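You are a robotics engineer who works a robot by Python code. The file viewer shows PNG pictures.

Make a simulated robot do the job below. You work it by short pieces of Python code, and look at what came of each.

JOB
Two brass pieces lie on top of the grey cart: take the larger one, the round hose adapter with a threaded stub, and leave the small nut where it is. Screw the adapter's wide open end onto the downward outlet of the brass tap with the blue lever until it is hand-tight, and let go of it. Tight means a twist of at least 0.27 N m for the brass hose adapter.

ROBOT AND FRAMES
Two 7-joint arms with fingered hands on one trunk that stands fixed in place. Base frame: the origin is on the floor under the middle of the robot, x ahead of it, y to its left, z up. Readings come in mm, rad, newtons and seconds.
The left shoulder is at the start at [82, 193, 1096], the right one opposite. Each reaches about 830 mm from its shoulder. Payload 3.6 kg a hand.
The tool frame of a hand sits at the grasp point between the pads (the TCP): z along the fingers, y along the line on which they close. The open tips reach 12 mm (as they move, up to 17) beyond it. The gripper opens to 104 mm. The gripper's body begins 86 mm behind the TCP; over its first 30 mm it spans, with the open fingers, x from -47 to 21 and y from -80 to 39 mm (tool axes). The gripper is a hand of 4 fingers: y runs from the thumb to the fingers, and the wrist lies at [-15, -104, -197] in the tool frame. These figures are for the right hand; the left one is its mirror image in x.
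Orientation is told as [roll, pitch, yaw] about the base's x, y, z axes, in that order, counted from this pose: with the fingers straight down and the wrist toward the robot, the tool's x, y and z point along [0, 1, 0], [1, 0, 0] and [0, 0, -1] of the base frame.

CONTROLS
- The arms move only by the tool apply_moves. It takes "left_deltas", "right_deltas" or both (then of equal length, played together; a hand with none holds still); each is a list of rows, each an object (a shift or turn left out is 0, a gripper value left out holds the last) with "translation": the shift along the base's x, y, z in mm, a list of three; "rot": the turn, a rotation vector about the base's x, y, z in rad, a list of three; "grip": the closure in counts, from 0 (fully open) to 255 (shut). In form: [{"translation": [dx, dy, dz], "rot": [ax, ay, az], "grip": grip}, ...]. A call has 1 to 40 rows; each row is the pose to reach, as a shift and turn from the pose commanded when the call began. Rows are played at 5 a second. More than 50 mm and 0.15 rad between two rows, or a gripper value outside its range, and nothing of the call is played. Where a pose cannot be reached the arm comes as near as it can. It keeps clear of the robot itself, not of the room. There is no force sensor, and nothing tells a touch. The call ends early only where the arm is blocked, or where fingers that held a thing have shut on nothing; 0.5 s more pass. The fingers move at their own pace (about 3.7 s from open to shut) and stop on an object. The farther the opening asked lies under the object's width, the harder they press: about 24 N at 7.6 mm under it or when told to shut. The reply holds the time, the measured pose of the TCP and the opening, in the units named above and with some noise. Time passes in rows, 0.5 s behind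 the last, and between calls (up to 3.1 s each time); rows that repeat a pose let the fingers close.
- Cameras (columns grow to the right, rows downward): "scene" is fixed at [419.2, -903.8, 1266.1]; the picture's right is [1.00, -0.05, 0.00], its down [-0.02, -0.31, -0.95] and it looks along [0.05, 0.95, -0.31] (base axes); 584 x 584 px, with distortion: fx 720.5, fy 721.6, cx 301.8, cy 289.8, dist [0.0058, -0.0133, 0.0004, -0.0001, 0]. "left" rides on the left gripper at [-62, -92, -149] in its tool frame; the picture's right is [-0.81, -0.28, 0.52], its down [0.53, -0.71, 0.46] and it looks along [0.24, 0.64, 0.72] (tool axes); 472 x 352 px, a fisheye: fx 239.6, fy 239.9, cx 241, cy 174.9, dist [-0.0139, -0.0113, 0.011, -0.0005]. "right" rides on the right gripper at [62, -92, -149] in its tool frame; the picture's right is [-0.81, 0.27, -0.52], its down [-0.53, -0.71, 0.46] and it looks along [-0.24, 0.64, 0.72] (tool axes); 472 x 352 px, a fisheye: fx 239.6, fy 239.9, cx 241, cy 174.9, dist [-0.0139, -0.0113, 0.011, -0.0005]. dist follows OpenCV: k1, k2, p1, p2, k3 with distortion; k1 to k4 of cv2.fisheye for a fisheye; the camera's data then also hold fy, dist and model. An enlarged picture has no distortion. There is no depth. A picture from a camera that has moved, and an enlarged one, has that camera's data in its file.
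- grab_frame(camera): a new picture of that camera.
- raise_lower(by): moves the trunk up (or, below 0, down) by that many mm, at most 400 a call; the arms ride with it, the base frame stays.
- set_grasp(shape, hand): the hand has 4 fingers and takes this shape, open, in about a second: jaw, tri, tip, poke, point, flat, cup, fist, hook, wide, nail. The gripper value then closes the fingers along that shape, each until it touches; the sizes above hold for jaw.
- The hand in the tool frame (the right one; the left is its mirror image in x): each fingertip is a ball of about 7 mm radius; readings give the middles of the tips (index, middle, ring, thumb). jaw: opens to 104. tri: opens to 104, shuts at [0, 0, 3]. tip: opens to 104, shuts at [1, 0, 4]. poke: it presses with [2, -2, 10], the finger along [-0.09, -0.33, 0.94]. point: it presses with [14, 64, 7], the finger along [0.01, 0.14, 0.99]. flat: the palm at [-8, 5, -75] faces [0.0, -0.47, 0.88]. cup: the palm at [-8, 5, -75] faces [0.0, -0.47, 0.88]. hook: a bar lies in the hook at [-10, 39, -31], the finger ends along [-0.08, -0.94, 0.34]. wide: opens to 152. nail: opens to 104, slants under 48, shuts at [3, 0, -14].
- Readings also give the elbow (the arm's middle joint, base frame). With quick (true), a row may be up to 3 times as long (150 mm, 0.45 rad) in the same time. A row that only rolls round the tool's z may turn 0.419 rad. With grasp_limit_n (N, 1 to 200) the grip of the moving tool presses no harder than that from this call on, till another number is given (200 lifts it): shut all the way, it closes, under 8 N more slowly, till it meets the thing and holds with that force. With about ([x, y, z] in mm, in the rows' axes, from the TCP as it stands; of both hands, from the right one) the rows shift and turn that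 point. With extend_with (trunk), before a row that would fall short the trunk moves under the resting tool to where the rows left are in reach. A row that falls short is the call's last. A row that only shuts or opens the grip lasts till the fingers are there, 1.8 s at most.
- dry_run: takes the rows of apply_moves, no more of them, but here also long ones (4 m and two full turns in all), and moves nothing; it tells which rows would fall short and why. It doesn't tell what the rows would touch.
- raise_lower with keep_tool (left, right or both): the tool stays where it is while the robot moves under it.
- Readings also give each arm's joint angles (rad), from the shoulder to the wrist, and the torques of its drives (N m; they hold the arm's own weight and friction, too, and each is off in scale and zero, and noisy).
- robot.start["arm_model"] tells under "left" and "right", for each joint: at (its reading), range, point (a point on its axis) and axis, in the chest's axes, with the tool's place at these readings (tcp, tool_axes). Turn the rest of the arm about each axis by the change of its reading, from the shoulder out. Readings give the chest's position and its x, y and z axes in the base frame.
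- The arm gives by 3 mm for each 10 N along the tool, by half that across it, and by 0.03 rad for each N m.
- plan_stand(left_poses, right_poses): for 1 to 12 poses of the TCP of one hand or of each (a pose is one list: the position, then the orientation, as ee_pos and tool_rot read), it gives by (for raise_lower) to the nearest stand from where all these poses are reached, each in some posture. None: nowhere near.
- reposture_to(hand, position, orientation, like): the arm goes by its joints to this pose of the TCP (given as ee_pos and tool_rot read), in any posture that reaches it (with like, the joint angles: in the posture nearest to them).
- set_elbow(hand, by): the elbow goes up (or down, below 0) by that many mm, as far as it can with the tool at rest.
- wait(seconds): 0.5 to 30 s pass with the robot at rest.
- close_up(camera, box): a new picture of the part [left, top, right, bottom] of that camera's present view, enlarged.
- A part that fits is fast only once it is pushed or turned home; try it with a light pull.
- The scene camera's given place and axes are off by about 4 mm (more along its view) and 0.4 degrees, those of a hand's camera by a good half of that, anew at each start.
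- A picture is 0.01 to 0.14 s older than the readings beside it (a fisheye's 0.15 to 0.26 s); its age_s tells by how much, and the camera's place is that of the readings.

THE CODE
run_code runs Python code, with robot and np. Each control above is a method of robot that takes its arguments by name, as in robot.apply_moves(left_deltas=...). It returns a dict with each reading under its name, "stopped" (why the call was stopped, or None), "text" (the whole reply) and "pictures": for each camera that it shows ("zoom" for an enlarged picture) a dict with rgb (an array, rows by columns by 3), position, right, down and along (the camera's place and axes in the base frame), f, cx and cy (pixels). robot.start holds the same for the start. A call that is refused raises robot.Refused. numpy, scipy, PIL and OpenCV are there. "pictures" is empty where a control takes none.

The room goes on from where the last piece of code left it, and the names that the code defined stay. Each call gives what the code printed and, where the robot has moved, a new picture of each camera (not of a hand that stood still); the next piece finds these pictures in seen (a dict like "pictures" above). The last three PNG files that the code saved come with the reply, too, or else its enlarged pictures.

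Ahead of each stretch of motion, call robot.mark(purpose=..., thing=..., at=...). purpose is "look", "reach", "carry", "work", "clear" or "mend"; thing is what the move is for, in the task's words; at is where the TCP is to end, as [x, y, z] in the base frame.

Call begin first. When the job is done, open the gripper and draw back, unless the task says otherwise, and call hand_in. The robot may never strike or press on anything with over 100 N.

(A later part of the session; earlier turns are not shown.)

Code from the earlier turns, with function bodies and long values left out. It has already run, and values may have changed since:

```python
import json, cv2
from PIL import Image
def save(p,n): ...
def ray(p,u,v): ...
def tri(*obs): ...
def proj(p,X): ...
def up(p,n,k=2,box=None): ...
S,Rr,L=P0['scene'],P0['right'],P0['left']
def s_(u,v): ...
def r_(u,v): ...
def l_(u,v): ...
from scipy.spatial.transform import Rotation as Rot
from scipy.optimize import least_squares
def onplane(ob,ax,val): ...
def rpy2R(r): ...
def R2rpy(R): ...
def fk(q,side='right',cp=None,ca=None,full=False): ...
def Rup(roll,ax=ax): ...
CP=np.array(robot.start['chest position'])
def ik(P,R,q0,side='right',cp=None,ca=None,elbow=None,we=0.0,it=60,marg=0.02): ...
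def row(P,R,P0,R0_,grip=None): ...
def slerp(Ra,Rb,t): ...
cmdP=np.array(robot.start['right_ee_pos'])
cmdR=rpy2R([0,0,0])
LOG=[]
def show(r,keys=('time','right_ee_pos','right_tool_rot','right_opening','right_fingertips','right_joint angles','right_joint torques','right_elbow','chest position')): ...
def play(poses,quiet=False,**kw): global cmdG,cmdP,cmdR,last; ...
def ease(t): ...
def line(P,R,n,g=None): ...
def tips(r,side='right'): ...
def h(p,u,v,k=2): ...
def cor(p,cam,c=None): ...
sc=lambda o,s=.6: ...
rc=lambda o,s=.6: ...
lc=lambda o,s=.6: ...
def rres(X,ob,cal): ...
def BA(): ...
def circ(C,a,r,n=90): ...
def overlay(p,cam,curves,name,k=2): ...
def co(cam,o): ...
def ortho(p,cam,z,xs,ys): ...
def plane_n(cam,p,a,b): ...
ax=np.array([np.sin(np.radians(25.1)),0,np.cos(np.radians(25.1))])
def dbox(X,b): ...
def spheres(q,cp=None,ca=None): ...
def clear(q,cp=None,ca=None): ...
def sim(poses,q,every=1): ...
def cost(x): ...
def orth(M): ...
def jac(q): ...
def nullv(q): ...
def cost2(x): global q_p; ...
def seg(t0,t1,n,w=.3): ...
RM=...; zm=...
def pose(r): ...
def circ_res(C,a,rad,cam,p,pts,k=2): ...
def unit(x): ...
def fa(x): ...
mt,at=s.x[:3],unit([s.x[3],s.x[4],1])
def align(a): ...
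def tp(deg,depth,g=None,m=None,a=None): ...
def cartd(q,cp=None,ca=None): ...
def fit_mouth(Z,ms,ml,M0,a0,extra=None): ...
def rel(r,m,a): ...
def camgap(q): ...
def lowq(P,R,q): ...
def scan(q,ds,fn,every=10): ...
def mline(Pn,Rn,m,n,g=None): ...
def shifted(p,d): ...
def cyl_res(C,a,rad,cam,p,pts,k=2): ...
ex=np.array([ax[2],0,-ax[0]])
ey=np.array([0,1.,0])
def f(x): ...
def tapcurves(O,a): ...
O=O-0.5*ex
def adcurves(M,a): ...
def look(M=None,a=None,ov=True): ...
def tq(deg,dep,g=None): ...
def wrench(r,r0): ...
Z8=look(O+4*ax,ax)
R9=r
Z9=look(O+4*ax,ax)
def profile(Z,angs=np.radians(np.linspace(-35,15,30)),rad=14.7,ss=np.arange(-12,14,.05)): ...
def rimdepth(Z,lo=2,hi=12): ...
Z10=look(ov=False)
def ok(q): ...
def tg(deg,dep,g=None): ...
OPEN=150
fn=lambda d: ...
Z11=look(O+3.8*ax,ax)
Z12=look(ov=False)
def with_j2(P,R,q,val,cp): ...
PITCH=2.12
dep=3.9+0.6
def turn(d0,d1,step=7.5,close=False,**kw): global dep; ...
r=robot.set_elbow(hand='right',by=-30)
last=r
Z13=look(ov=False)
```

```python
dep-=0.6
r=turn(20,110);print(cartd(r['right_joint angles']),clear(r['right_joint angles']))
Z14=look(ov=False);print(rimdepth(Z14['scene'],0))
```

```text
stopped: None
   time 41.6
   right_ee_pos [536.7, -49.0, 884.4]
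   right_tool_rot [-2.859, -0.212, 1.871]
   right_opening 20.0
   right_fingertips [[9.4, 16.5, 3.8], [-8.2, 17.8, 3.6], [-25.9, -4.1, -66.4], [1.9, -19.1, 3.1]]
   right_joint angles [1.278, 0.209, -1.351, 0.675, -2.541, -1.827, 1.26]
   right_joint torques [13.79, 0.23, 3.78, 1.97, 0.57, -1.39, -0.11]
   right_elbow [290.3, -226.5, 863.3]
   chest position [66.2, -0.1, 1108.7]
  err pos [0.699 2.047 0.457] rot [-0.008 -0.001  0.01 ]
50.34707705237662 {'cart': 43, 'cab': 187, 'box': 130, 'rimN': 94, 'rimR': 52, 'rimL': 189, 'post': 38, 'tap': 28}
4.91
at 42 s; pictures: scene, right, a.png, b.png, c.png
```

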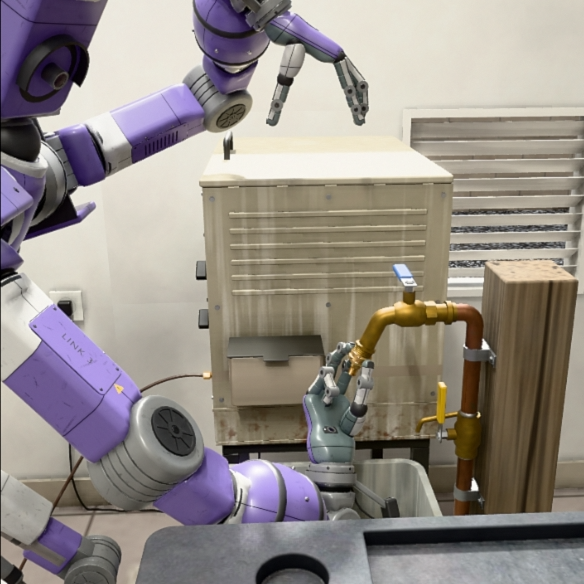

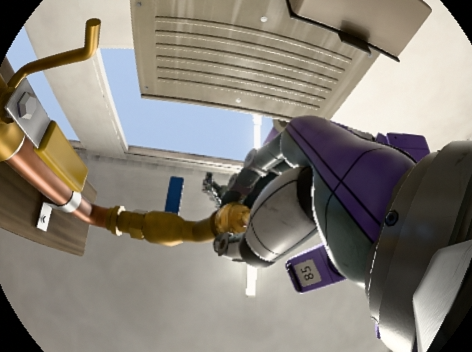

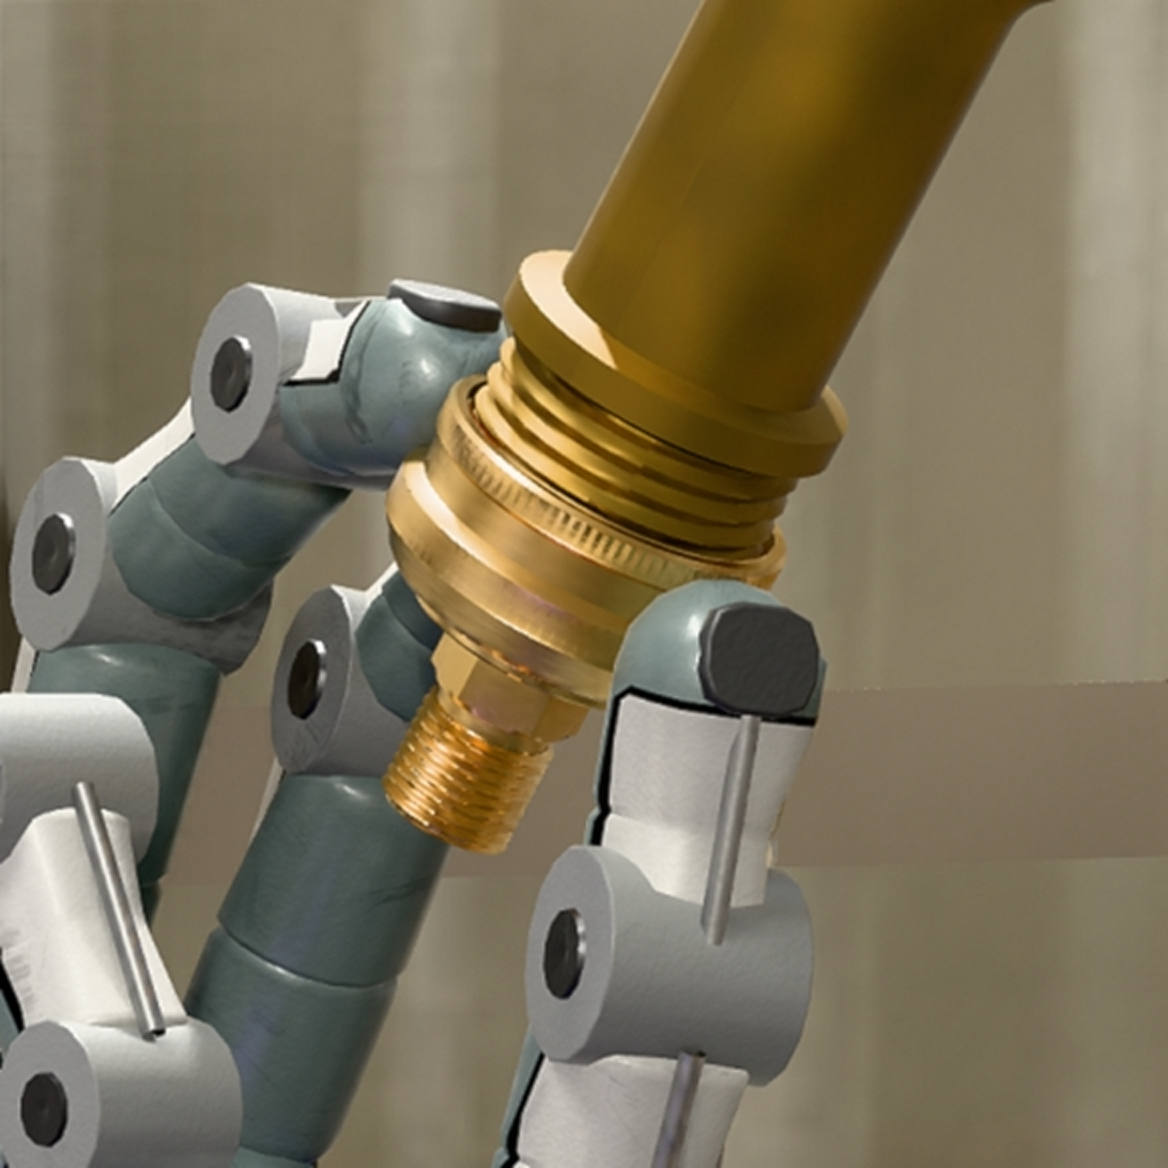

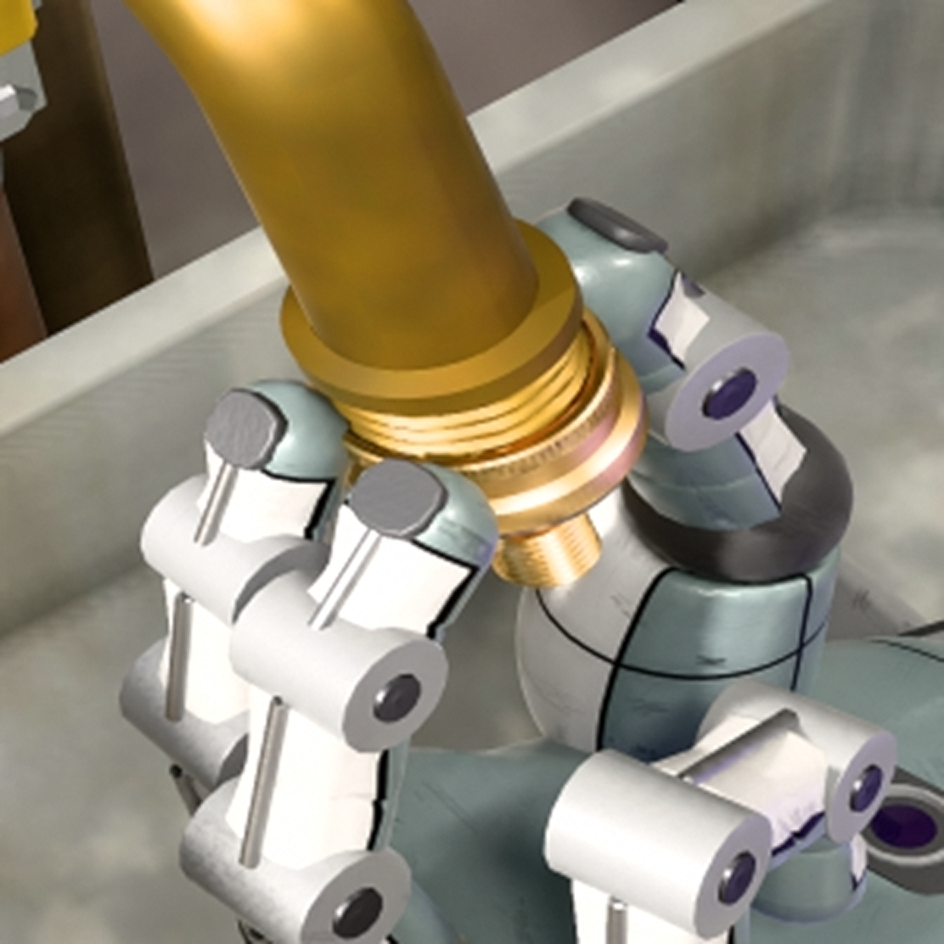

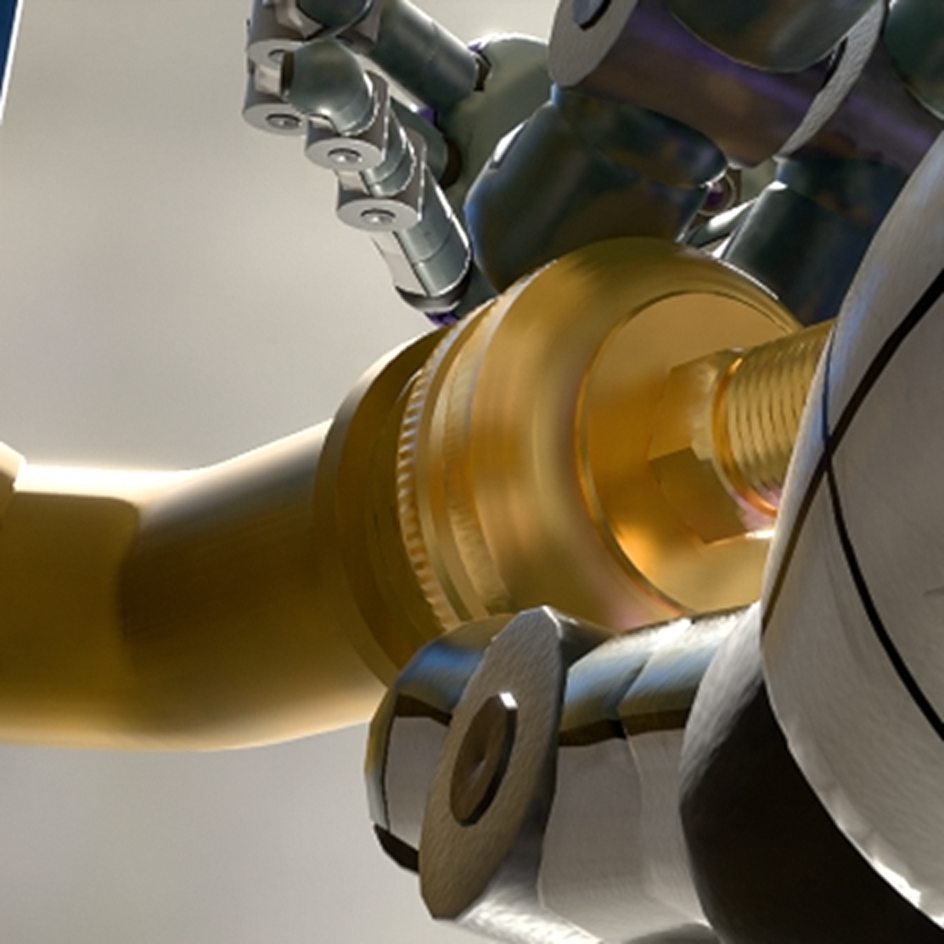

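```python
def swing(d0,d1,step=7.6,**kw):
    n=int(np.ceil(abs(d1-d0)/step));u=np.linspace(0,1,n+1)[1:];u=.8*u+.2*ease(u)
    ps=[(cmdP,cmdR,OPEN)]+[tg(d0+(d1-d0)*x,dep,OPEN) for x in u]
    robot.mark(purpose='work',thing='brass hose adapter',at=[float(x) for x in ps[-1][0]])
    return play(ps,**kw)
def mincart(d0,d1):
    q=np.array(last['right_joint angles']);out=[]
    for d in np.arange(d0,d1+1,4):
        q=ik(*tg(d,dep)[:2],q)[0];out.append((round(cartd(q)),d))
    return min(out)
dep-=0.3
r=swing(110,-15);print('cart',mincart(-15,108))
Z15=look(ov=False);print(rimdepth(Z15['scene'],0),dep)
```

```text
stopped: None
   time 46.7
   right_ee_pos [535.8, -50.9, 883.8]
   right_tool_rot [2.884, 0.347, -0.274]
   right_opening 44.0
   right_fingertips [[7.7, 28.3, 4.3], [-8.1, 29.5, 2.4], [-25.3, -7.0, -55.4], [-0.2, -30.3, 2.9]]
   right_joint angles [0.686, 0.122, -0.682, 1.473, -2.218, -0.916, -1.216]
   right_joint torques [8.65, -3.42, 0.87, 5.97, -0.66, -0.43, 0.01]
   right_elbow [140.9, -212.9, 787.5]
   chest position [66.2, -0.4, 1108.5]
  err pos [ 1.062  0.106 -0.403] rot [-0.003  0.004 -0.001]
cart (14, np.int64(69))
4.92 4.471555555555557
at 47 s; pictures: scene, right, a.png, b.png, c.png
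```

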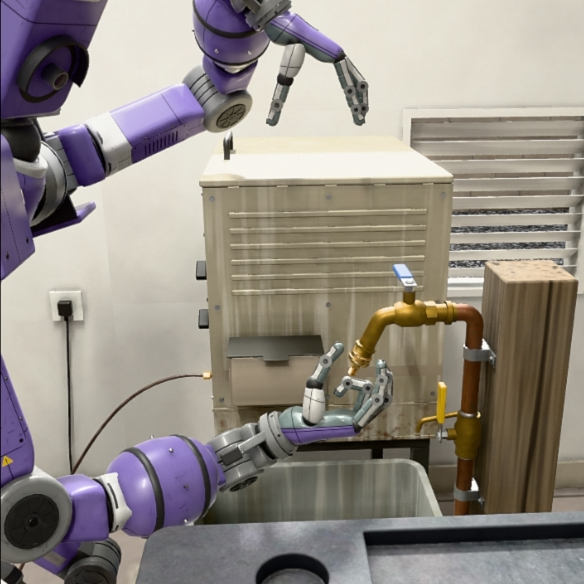

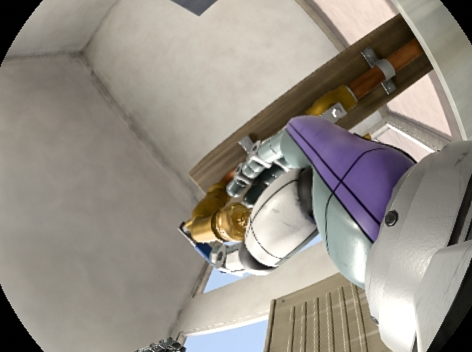

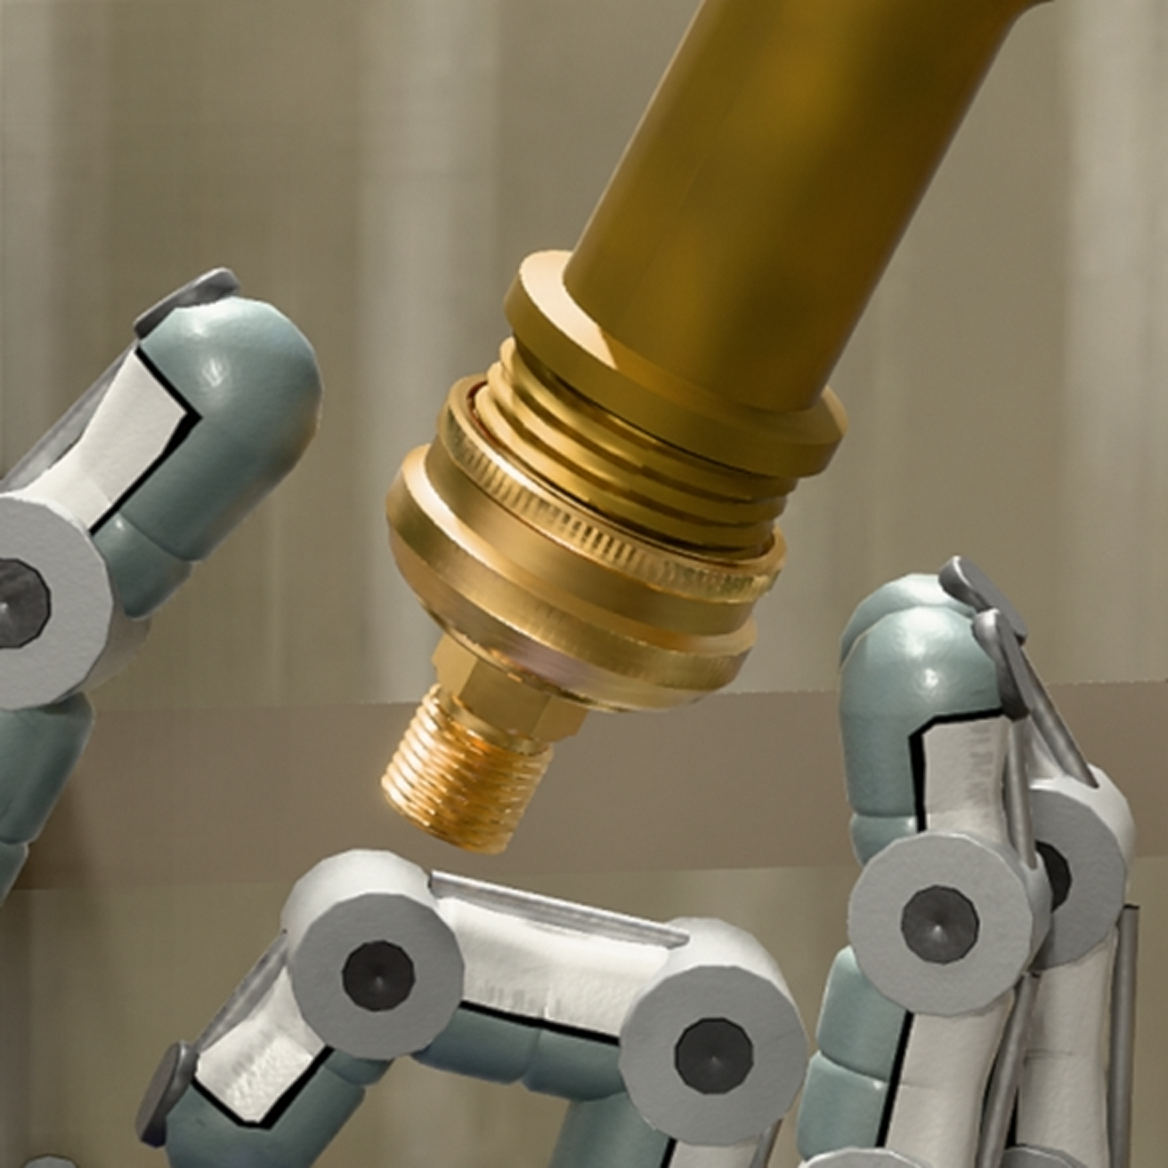

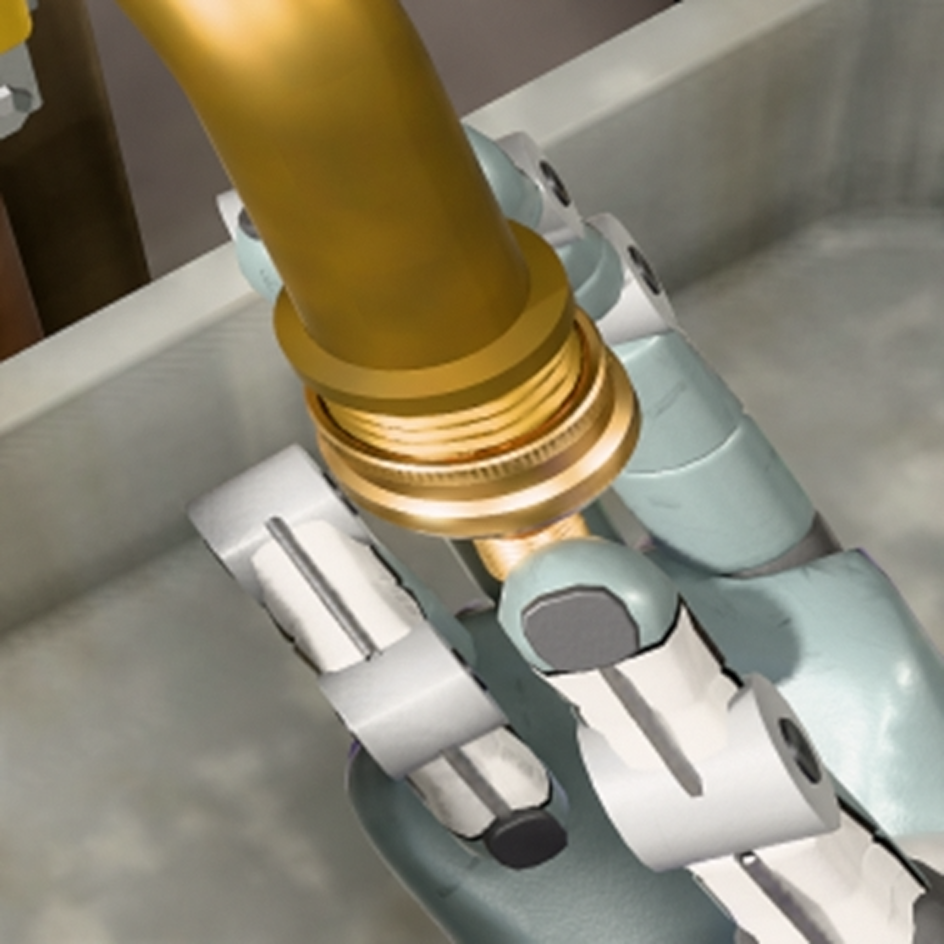

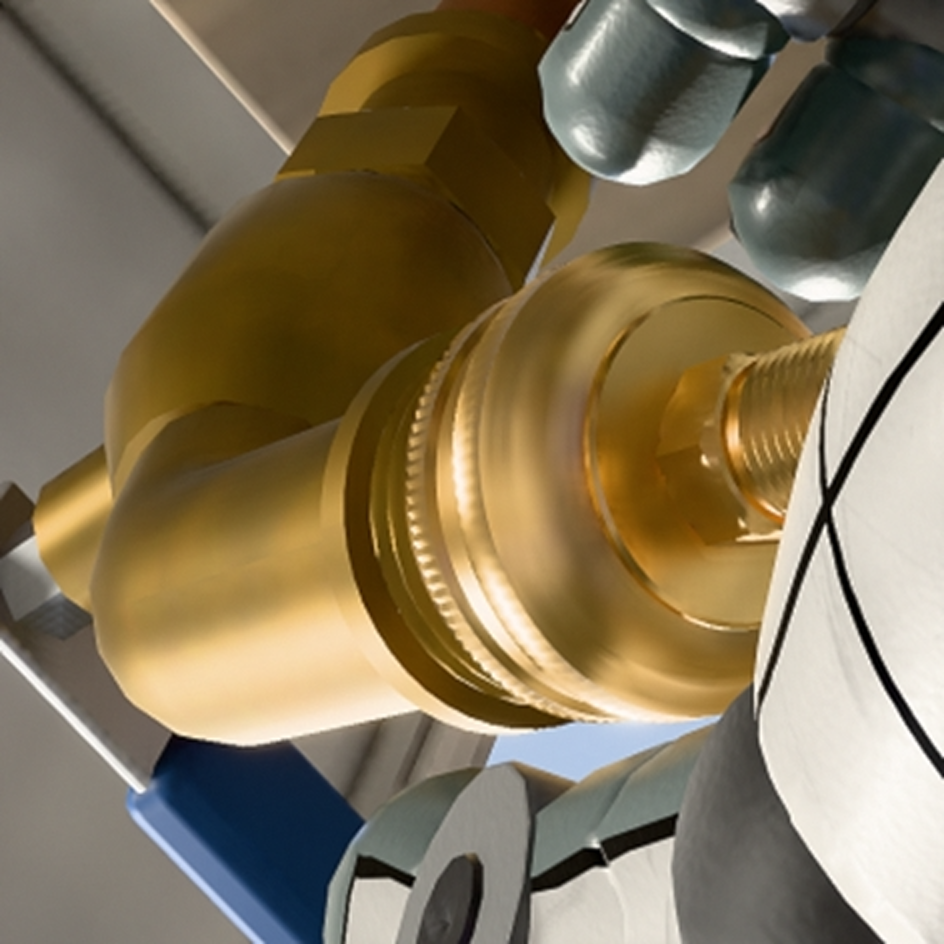

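```python
ref=cv2.cvtColor(S['rgb'],cv2.COLOR_RGB2GRAY).astype(np.float32)
def shift(img,box):
    g=cv2.cvtColor(img,cv2.COLOR_RGB2GRAY).astype(np.float32);x0,y0,x1,y1=box
    W=np.array([[1,0,x0],[0,1,y0]],np.float32)
    try: _,W=cv2.findTransformECC(ref[y0:y1,x0:x1].copy(),g,W,cv2.MOTION_TRANSLATION)
    except Exception: return None
    return (W[:,2]-[x0,y0]).round(2)
for P_,R_,r_0 in LOG[3:]:
    if 'scene' in r_0['pictures']:
        im=r_0['pictures']['scene']['rgb'];print(r_0['time'],shift(im,(245,548,335,580)),shift(im,(345,526,400,570)),'post',shift(im,(480,250,580,300)))
Sn=robot.grab_frame(camera='scene')['pictures']['scene'];print(shift(Sn['rgb'],(245,548,335,580)),shift(Sn['rgb'],(345,526,400,570)))
Image.fromarray(np.vstack([S['rgb'][500:,100:],Sn['rgb'][500:,100:]])).resize((484*3,168*3),Image.LANCZOS).save('a.png')
```

```text
[ 3.2 -0.5] [ 3.2 -0.3]
at 47 s; pictures: a.png
```

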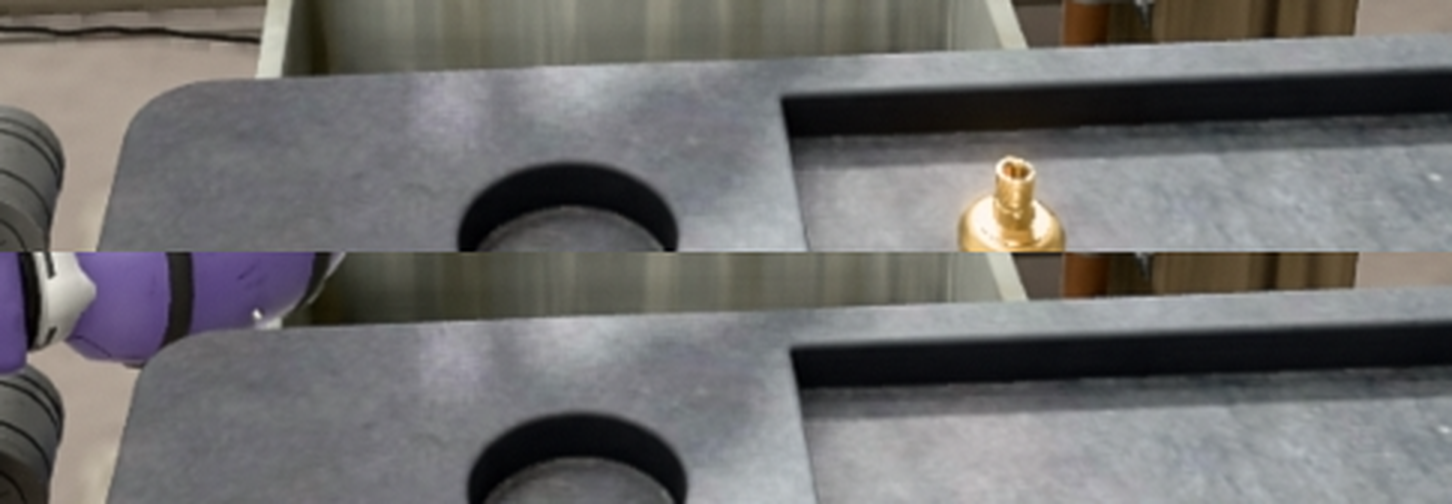

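```python
def cart2(q,cp=None):
    X,r=spheres(q,cp);P,R,pts,axs=fk(q,cp=cp,full=True)
    X=np.vstack([X,pts[3]+30*axs[3],pts[3]-30*axs[3],pts[5]-250*axs[4]]);r=np.r_[r,52,52,50]
    return (dbox(X,([300,-900,0],[845,-322,845]))-r).min()
q=np.array(LOG[-2][2]['right_joint angles']);o=[]
for d in range(110,19,-10):
    q=ik(*tg(d,4.5)[:2],q)[0];o.append((d,round(cart2(q))))
print('the long stroke',o,'at t=29',cart2(R9['right_joint angles']))
def j2min(q): return -0.17*np.clip((q[0]-.9)/.28,0,1)
for tx,ty in ((.14,.08),(.2,.05),(.25,.05),(.3,.08),(.25,0)):
    a_=unit([tx,ty,1]);m_=np.array([0,.8,3.3])+5.5*a_;fn=lambda d:tp(d,4,m=m_,a=a_)
    for d0 in (-50,-60,-70,-80):
        q=np.array(last['right_joint angles'])
        for d in range(-15,d0-1,-5):
            q=ik(*fn(d)[:2],q)[0]
            if q[1]<j2min(q): q=with_j2(*fn(d)[:2],q,j2min(q),CP)
        s0='j6 %.2f cam %d box %d'%(q[5],camgap(q),clear(q)['box']);d=d0
        while d<100:
            q=ik(*fn(d+2)[:2],q)[0]
            if cart2(q)<35: break
            d+=2
        print((tx,ty),d0,s0,'end',d,'stroke',d-d0)
```

```text
the long stroke [(110, 32), (100, 10), (90, -7), (80, -16), (70, -15), (60, -5), (50, 9), (40, 26), (30, 44), (20, 62)] at t=29 22.107277686221664
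(0.14, 0.08) -50 j6 -1.31 cam -5 box 81 end 14 stroke 64
(0.14, 0.08) -60 j6 -1.49 cam -8 box 70 end -2 stroke 58
(0.14, 0.08) -70 j6 -1.63 cam -6 box 62 end -12 stroke 58
(0.14, 0.08) -80 j6 -1.76 cam -3 box 56 end -20 stroke 60
(0.2, 0.05) -50 j6 -1.23 cam 3 box 84 end 16 stroke 66
(0.2, 0.05) -60 j6 -1.41 cam 0 box 71 end 4 stroke 64
(0.2, 0.05) -70 j6 -1.60 cam 0 box 60 end -16 stroke 54
(0.2, 0.05) -80 j6 -1.73 cam 3 box 51 end -24 stroke 56
(0.25, 0.05) -50 j6 -1.15 cam 9 box 90 end 14 stroke 64
(0.25, 0.05) -60 j6 -1.33 cam 7 box 76 end 6 stroke 66
(0.25, 0.05) -70 j6 -1.52 cam 7 box 63 end -8 stroke 62
(0.25, 0.05) -80 j6 -1.67 cam 9 box 53 end -22 stroke 58
(0.3, 0.08) -50 j6 -1.06 cam 15 box 101 end 12 stroke 62
(0.3, 0.08) -60 j6 -1.24 cam 12 box 85 end 6 stroke 66
(0.3, 0.08) -70 j6 -1.42 cam 13 box 72 end -2 stroke 68
(0.3, 0.08) -80 j6 -1.61 cam 15 box 60 end -22 stroke 58
(0.25, 0) -50 j6 -1.17 cam 10 box 82 end 14 stroke 64
(0.25, 0) -60 j6 -1.37 cam 7 box 67 end 6 stroke 66
(0.25, 0) -70 j6 -1.58 cam 6 box 54 end -12 stroke 58
(0.25, 0) -80 j6 -1.72 cam 8 box 43 end -24 stroke 56
at 47 s; pictures: none, as the robot has not moved
```

```python
for dz in (0,-60,-120):
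  cp=CP+[0,0,dz]
  for d0 in (-40,-60,-80,-100):
    fn=lambda d:tg(d,5)
    q=np.array(last['right_joint angles'])
    for z in np.linspace(0,dz,5): q=ik(cmdP,cmdR,q,cp=CP+[0,0,z])[0]
    for d in range(-15,d0-1,-5):
        q=ik(*fn(d)[:2],q,cp=cp)[0]
        if q[1]<j2min(q): q=with_j2(*fn(d)[:2],q,j2min(q),cp)
    s0='j6 %.2f cam %d box %d rimN %d'%(q[5],camgap(q),clear(q,cp)['box'],clear(q,cp)['rimN']);d=d0
    while d<100:
        q=ik(*fn(d+2)[:2],q,cp=cp)[0]
        if cart2(q,cp)<24: break
        d+=2
    print(dz,d0,s0,'end',d,'stroke',d-d0)
# washer depth, from the picture of the open end
P,R=pose(RM);Mm,am=P+R@mt,R@at
s=least_squares(lambda x:circ_res(Mm-x[0]*am,am,12.3,'scene',zm,[(805,452),(835,505),(850,570),(845,650),(815,725),(765,785),(700,815),(645,820)]),[7.]);print(s.x,s.fun.round(2))
```

```text
0 -40 j6 -1.15 cam 0 box 93 rimN 51 end 30 stroke 70
0 -60 j6 -1.49 cam -8 box 70 rimN 52 end 8 stroke 68
0 -80 j6 -1.76 cam -3 box 55 rimN 59 end -10 stroke 70
0 -100 j6 -2.06 cam 4 box 52 rimN 78 end -22 stroke 78
-60 -40 j6 -1.01 cam 16 box 93 rimN 28 end 28 stroke 68
-60 -60 j6 -1.32 cam 10 box 70 rimN 25 end 16 stroke 76
-60 -80 j6 -1.59 cam 15 box 55 rimN 28 end 2 stroke 82
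-60 -100 j6 -1.79 cam 23 box 52 rimN 36 end -8 stroke 92
-120 -40 j6 -0.91 cam 26 box 93 rimN 2 end 26 stroke 66
-120 -60 j6 -1.21 cam 24 box 70 rimN 0 end 18 stroke 78
-120 -80 j6 -1.45 cam 27 box 55 rimN -2 end 8 stroke 88
-120 -100 j6 -1.62 cam 32 box 52 rimN 0 end 6 stroke 106
[7.783] [ 0.12 -0.37 -0.47 -0.24  0.06  0.42  0.38  0.5 ]
at 47 s; pictures: none, as the robot has not moved
```

```python
D0,D1=-40,30
ENDS=[]
def arc(d0,d1,g,step=7.7,adv=False):
    global dep
    n=int(np.ceil(abs(d1-d0)/step));u=np.linspace(0,1,n+1)[1:];u=.8*u+.2*ease(u);k=PITCH*(d1-d0)/360 if adv else 0
    ps=[tg(d0+(d1-d0)*x,dep+k*x,g) for x in u];dep+=k;return ps
def stubdepth(Z):
    q=cor(Z,'scene');im=Z['rgb'].astype(np.float32);g=(im[...,0]-im[...,2])/(im.sum(2)+30);ss=np.arange(-34,-18,.05);out=[]
    for t in np.radians(np.linspace(-20,40,25)):
        uv=proj(q,O+ss[:,None]*ax+5.2*(-ey*np.cos(t)+ex*np.sin(t))).astype(np.float32);out.append(cv2.remap(g,uv[None,:,0],uv[None,:,1],cv2.INTER_CUBIC)[0])
    d=np.gradient(cv2.GaussianBlur(np.mean(out,0)[None],(0,0),2)[0]);i=np.argmax(d);w=np.maximum(d[i-8:i+9],0)
    return round(float((ss[i-8:i+9]*w).sum()/w.sum())+32,2)
print([stubdepth(Z['scene']) for Z in (Z9,Z10,Z11,Z12,Z13,Z14,Z15)])
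def cycle(frm,opened=False,d1=D1,**kw):
    ps=([] if opened else [(cmdP,cmdR,OPEN)])+arc(frm,D0,OPEN)
    ps+=[(ps[-1][0],ps[-1][1],255)]+arc(D0,d1,255,adv=True)
    robot.mark(purpose='work',thing='brass hose adapter',at=[float(x) for x in ps[-1][0]])
    r=play(ps,**kw);return check(r)
def check(r):
    Z={'scene':robot.close_up(camera='scene',box=[325,325,395,395])['pictures']['zoom'],'right':robot.close_up(camera='right',box=[185,182,260,257])['pictures']['zoom']}
    Image.fromarray(np.hstack([cv2.resize(Z[c]['rgb'],(800,800),interpolation=cv2.INTER_CUBIC) for c in Z])).save('a.png')
    ENDS.append((r,Z))
    print('cart gap',round(cart2(r['right_joint angles'])),'depth',stubdepth(Z['scene']),'dep',round(dep,2),'cart shift',shift(robot.grab_frame(camera='scene')['pictures']['scene']['rgb'],(245,548,335,580)))
    return r
r=cycle(-15,opened=True)
```

```text
[4.03, 4.0, 4.04, 4.03, 4.28, 4.75, 4.82]
stopped: None
   time 51.5
   right_ee_pos [536.7, -52.3, 884.2]
   right_tool_rot [-3.05, 0.298, 0.558]
   right_opening 20.8
   right_fingertips [[10.1, 16.8, 4.0], [-8.1, 19.3, 3.4], [-24.7, -3.8, -64.4], [1.0, -18.4, 3.1]]
   right_joint angles [0.923, 0.445, -1.038, 1.478, -2.203, -0.953, -0.368]
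   right_joint torques [9.75, 0.29, 2.71, 4.97, -0.81, -0.82, -0.06]
   right_elbow [197.4, -304.9, 825.9]
   chest position [65.6, 0.5, 1106.5]
  err pos [ 1.422 -0.933 -0.206] rot [0.004 0.002 0.002]
cart gap 28 depth 4.92 dep 4.88 cart shift [ 3.2  -0.51]
at 51 s; pictures: scene, right, a.png
```

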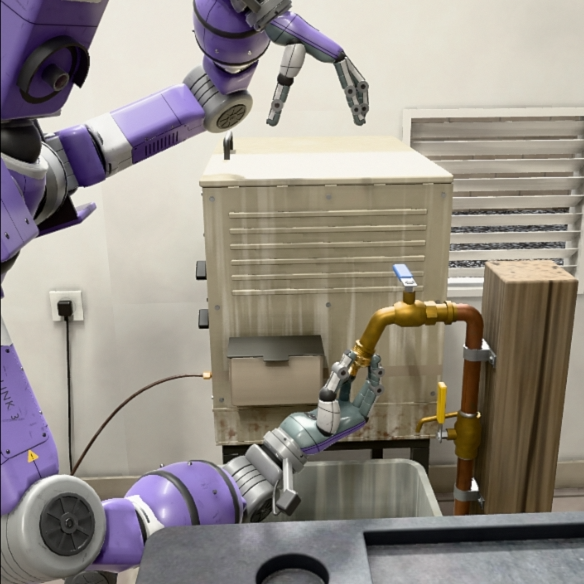

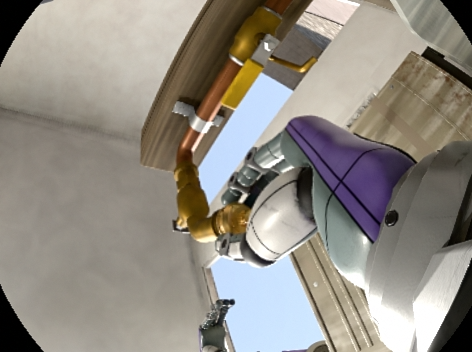

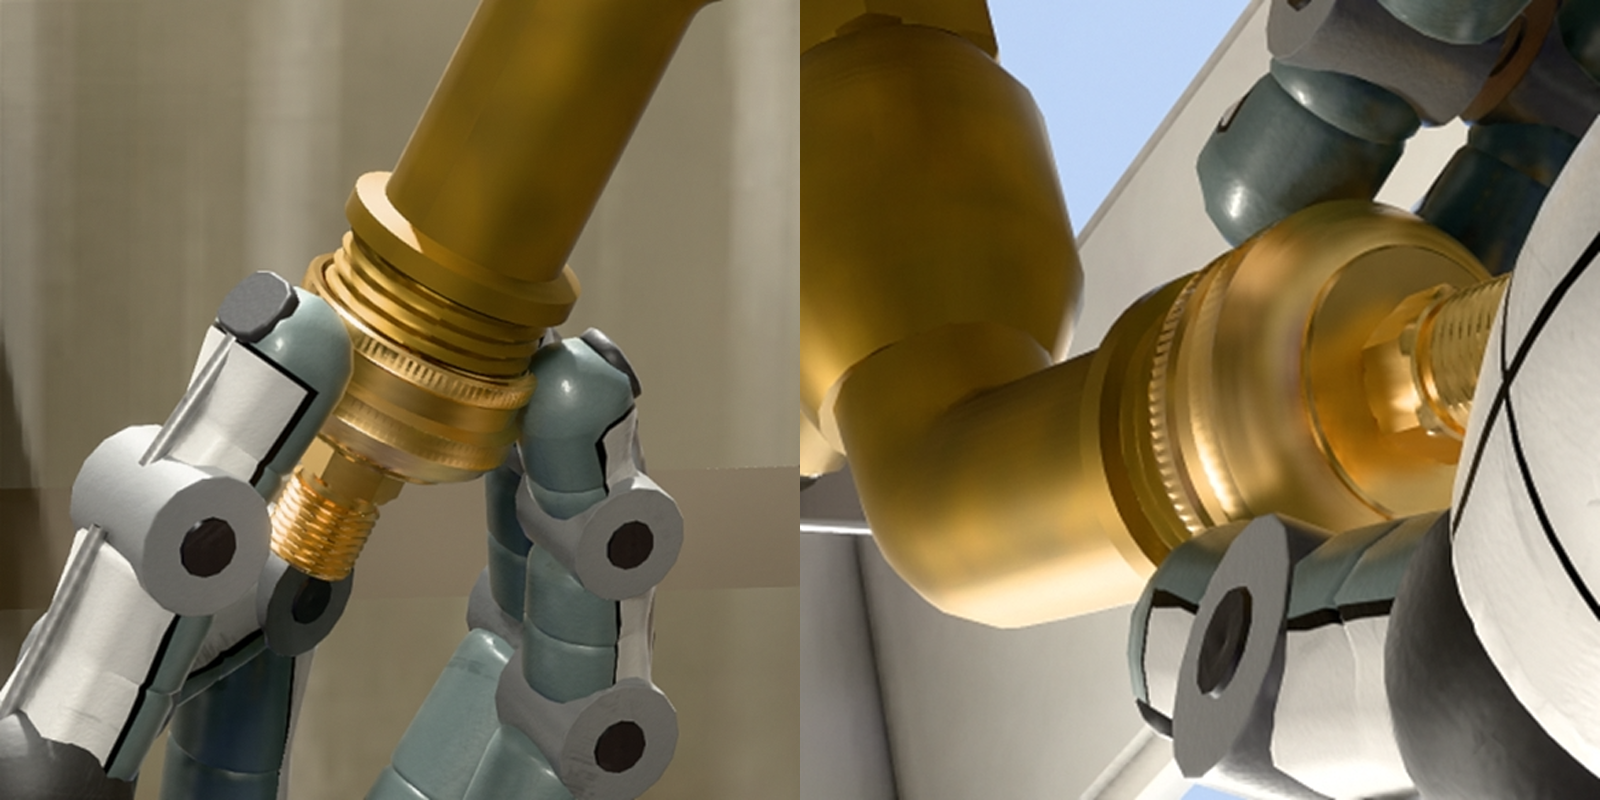

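```python
def unwrap(Z,rad,s0,s1,angs,ds=.04):
    q=cor(Z,'scene');ss=np.arange(s1,s0,-ds);T,Sg=np.meshgrid(np.radians(angs),ss)
    X=O+Sg.reshape(-1,1)*ax+rad*(-ey*np.cos(T.reshape(-1,1))+ex*np.sin(T.reshape(-1,1)));uv=proj(q,X).astype(np.float32)
    return ss,cv2.remap(Z['rgb'],uv[:,0].reshape(T.shape),uv[:,1].reshape(T.shape),cv2.INTER_CUBIC)
def knurl(Z):
    ss,im=unwrap(Z,14.7,-3,11,np.arange(-12,14,.2));g=im.astype(np.float32).mean(2)
    e=np.abs(g-cv2.blur(g,(19,1)))[:,10:-10].mean(1);e=cv2.GaussianBlur(e[None],(0,0),3)[0];w=np.clip(e-.35*e.max(),0,.3*e.max())
    return round(float((ss*w).sum()/w.sum()),2)
def strip(Zs,name='b.png'):
    cols=[]
    for Z in Zs:
        a1=unwrap(Z,14.7,-6,10,np.arange(-30,30,.3))[1];a2=unwrap(Z,6.2,-19,-6,np.arange(-60,60,.6))[1]
        cols.append(np.pad(np.vstack([a1,a2]),((0,0),(0,4),(0,0))))
    Image.fromarray(np.hstack(cols)).save(name)
Zs=[Z['scene'] for Z in (Z8,Z9,Z12,Z13,Z14,Z15,ENDS[-1][1])];print([knurl(Z) for Z in Zs]);strip(Zs)
```

```text
[2.18, 2.61, 2.59, 2.97, 3.45, 3.43, 3.87]
at 51 s; pictures: b.png
```

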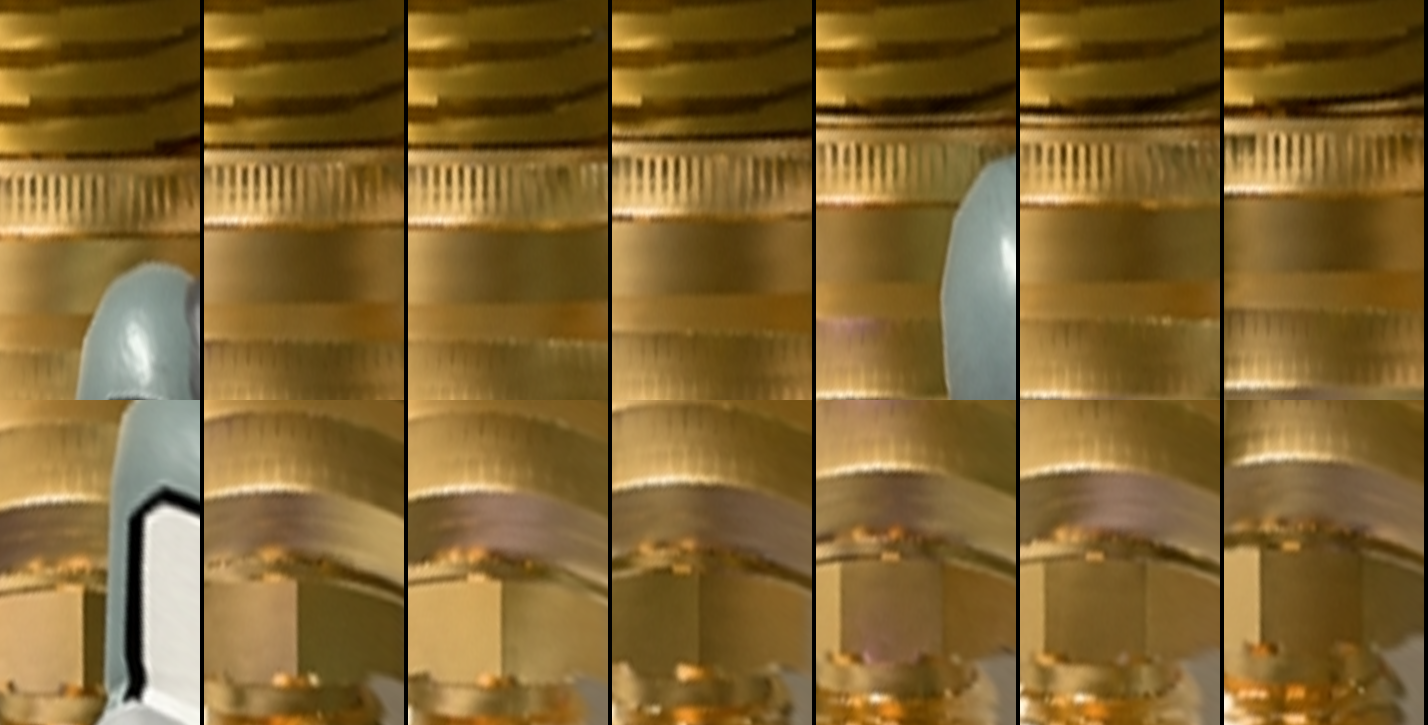

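```python
def hexphase(Z):
    k=knurl(Z);angs=np.arange(-55,45,.5);ss,im=unwrap(Z,6.2,k-18.8,k-16.6,angs);g=im.astype(np.float32).mean(0)
    e=np.linalg.norm(np.gradient(cv2.GaussianBlur(g[None],(0,0),1.5)[0],axis=0),axis=1)
    return round(float(angs[np.argmax(e[:130])])%60,1)
def run(n,**kw):
    for i in range(n):
        k0,h0=knurl(ENDS[-1][1]['scene']),hexphase(ENDS[-1][1]['scene'])
        r=cycle(D1,quiet=True,**kw);Z=ENDS[-1][1]['scene'];k1,h1=knurl(Z),hexphase(Z)
        print('  knurl',k1,'advance',round(k1-k0,2),'hex step',(h1-h0)%60,'open',r['right_opening'],r['right_fingertips'],r['right_joint torques'])
        if r['stopped'] or k1-k0<.33 or cart2(r['right_joint angles'])<18: break
    strip([e[1]['scene'] for e in ENDS[-7:]])
run(3)
```

```text
err pos [ 0.947 -1.033  1.621] rot [0.003 0.004 0.   ]
cart gap 28 depth 5.95 dep 5.3 cart shift [ 3.21 -0.53]
  knurl 4.37 advance 0.5 hex step 6.0 open 22.0 [[8.8, 16.7, 4.7], [-9.4, 17.8, 4.0], [-25.6, -3.9, -65.9], [-1.6, -19.5, 3.0]] [9.79, 0.81, 3.53, 4.57, -0.46, -0.72, 0.02]
  err pos [ 0.472 -0.633  1.548] rot [-0.003  0.004  0.005]
cart gap 28 depth 5.82 dep 5.71 cart shift [ 3.2  -0.53]
  knurl 4.66 advance 0.29 hex step 6.0 open 20.8 [[8.8, 16.7, 4.7], [-7.6, 18.1, 4.7], [-25.6, -3.9, -65.9], [0.6, -20.4, 2.4]] [9.45, 0.44, 3.49, 5.11, -0.45, -1.23, 0.05]
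at 66 s; pictures: scene, a.png, b.png
```

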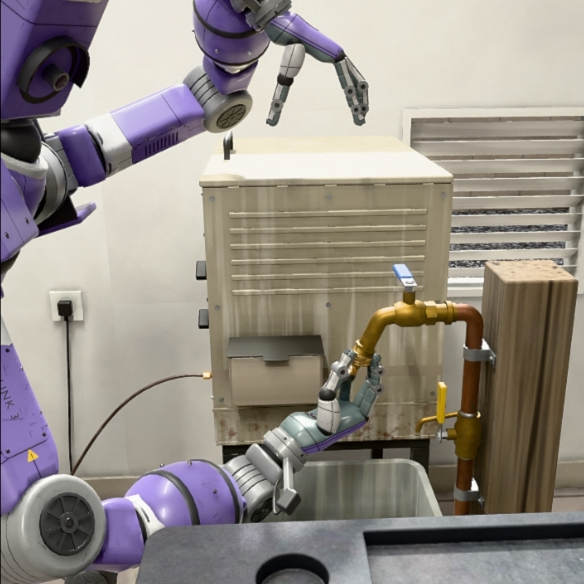

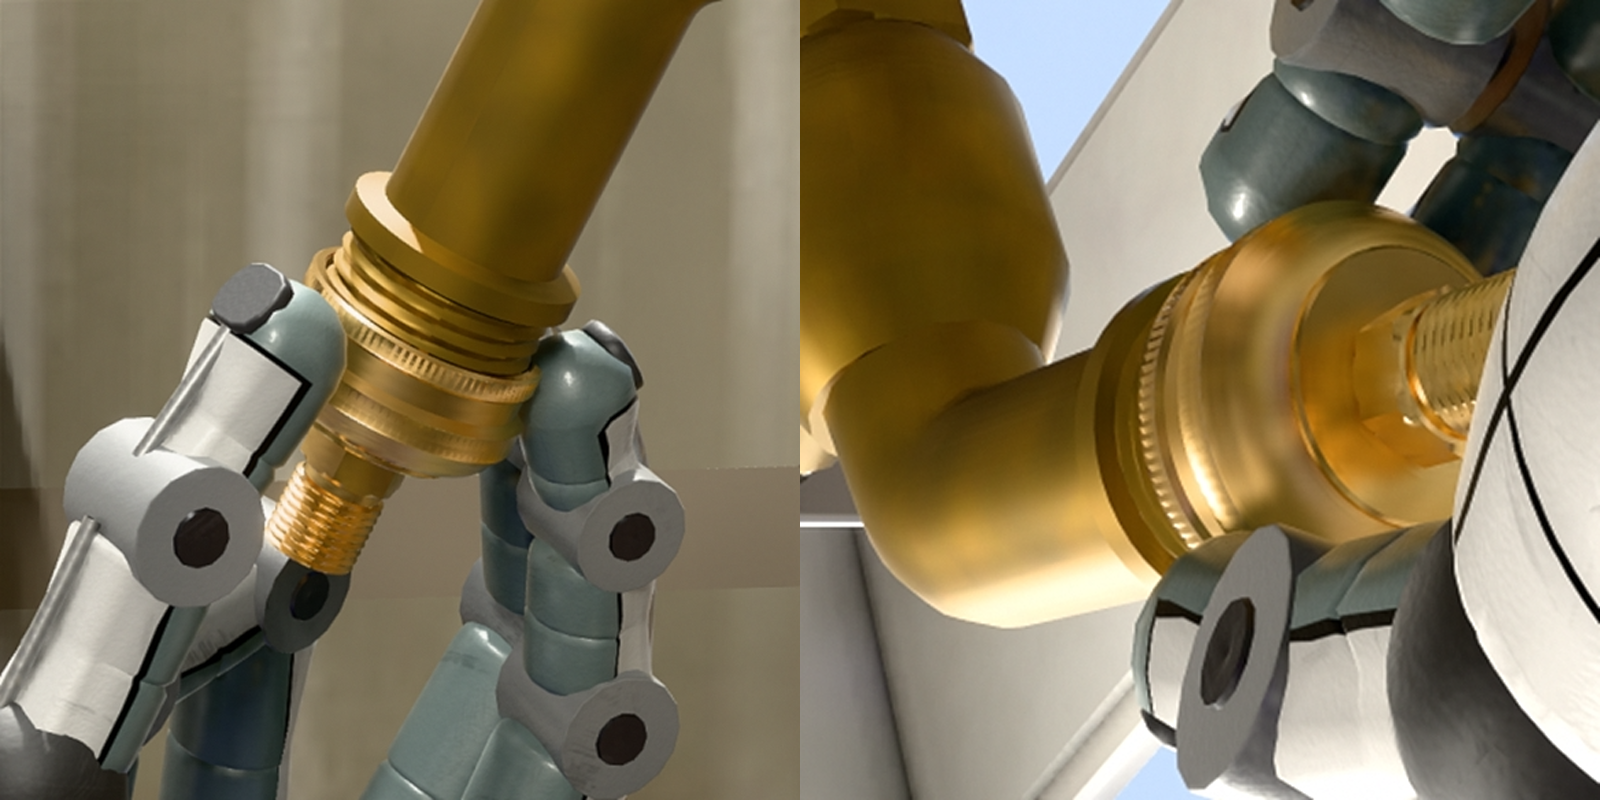

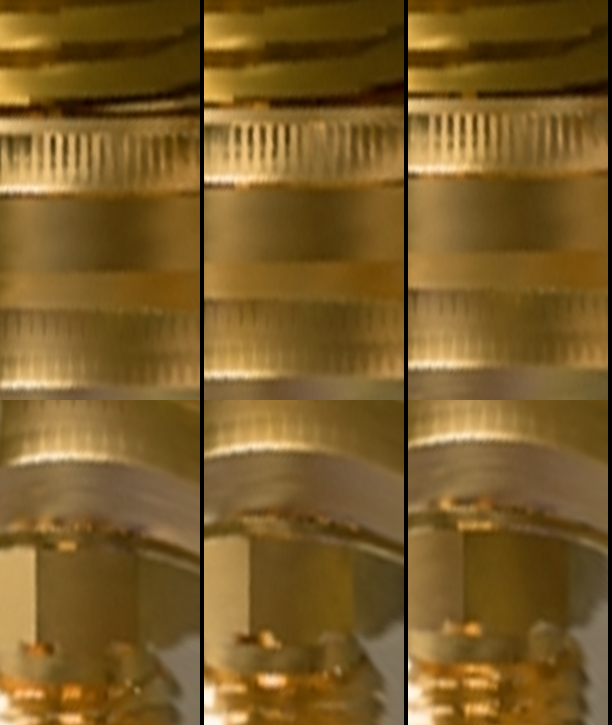

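```python
def run(n,**kw):
    for i in range(n):
        k0,h0=knurl(ENDS[-1][1]['scene']),hexphase(ENDS[-1][1]['scene'])
        r=cycle(D1,quiet=True,**kw);Z=ENDS[-1][1]['scene'];k1,h1=knurl(Z),hexphase(Z)
        print('  knurl',k1,'advance',round(k1-k0,2),'hex step',(h1-h0)%60,'open',r['right_opening'],r['right_fingertips'],r['right_joint torques'])
        if r['stopped'] or k1-k0<.2 or not 3<=(h1-h0)%60<=12 or cart2(r['right_joint angles'])<18: break
    strip([e[1]['scene'] for e in ENDS[-7:]])
dep-=0.3
run(4)
```

```text
err pos [ 0.225 -0.833 -0.454] rot [0.001 0.001 0.005]
cart gap 27 depth 6.03 dep 5.82 cart shift [ 3.21 -0.51]
  knurl 5.07 advance 0.41 hex step 9.0 open 23.2 [[8.6, 18.3, 4.1], [-8.7, 18.6, 3.7], [-25.9, -4.1, -66.2], [-0.3, -19.2, 3.4]] [9.51, 0.93, 2.48, 4.28, -0.52, -0.47, 0.01]
  err pos [ 0.95  -0.733  0.373] rot [0.004 0.005 0.002]
cart gap 28 depth 6.61 dep 6.23 cart shift [ 3.2  -0.53]
  knurl 5.48 advance 0.41 hex step 8.0 open 23.2 [[8.6, 18.3, 4.1], [-8.3, 18.1, 4.6], [-24.6, -4.1, -65.7], [-0.5, -20.3, 2.0]] [9.77, 0.73, 3.38, 4.92, -0.72, -1.18, -0.01]
  err pos [ 1.775 -0.233  0.4  ] rot [0.006 0.007 0.   ]
cart gap 28 depth 7.02 dep 6.64 cart shift [ 3.2  -0.53]
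  knurl 5.9 advance 0.42 hex step 5.5 open 22.7 [[9.9, 16.0, 4.7], [-8.3, 18.1, 4.6], [-26.2, -3.9, -65.9], [-0.1, -19.9, 2.1]] [9.37, 1.1, 3.19, 4.99, -0.73, -1.33, 0.01]
  err pos [0.8   0.067 1.926] rot [-0.004  0.005  0.   ]
cart gap 27 depth 8.12 dep 7.06 cart shift [ 3.2  -0.52]
  knurl 6.3 advance 0.4 hex step 8.0 open 21.5 [[8.9, 18.0, 3.9], [-9.6, 18.8, 3.8], [-24.6, -4.1, -66.8], [1.7, -18.4, 2.6]] [9.66, 1.33, 3.74, 4.74, -0.34, -0.67, -0.02]
at 94 s; pictures: scene, a.png, b.png
```

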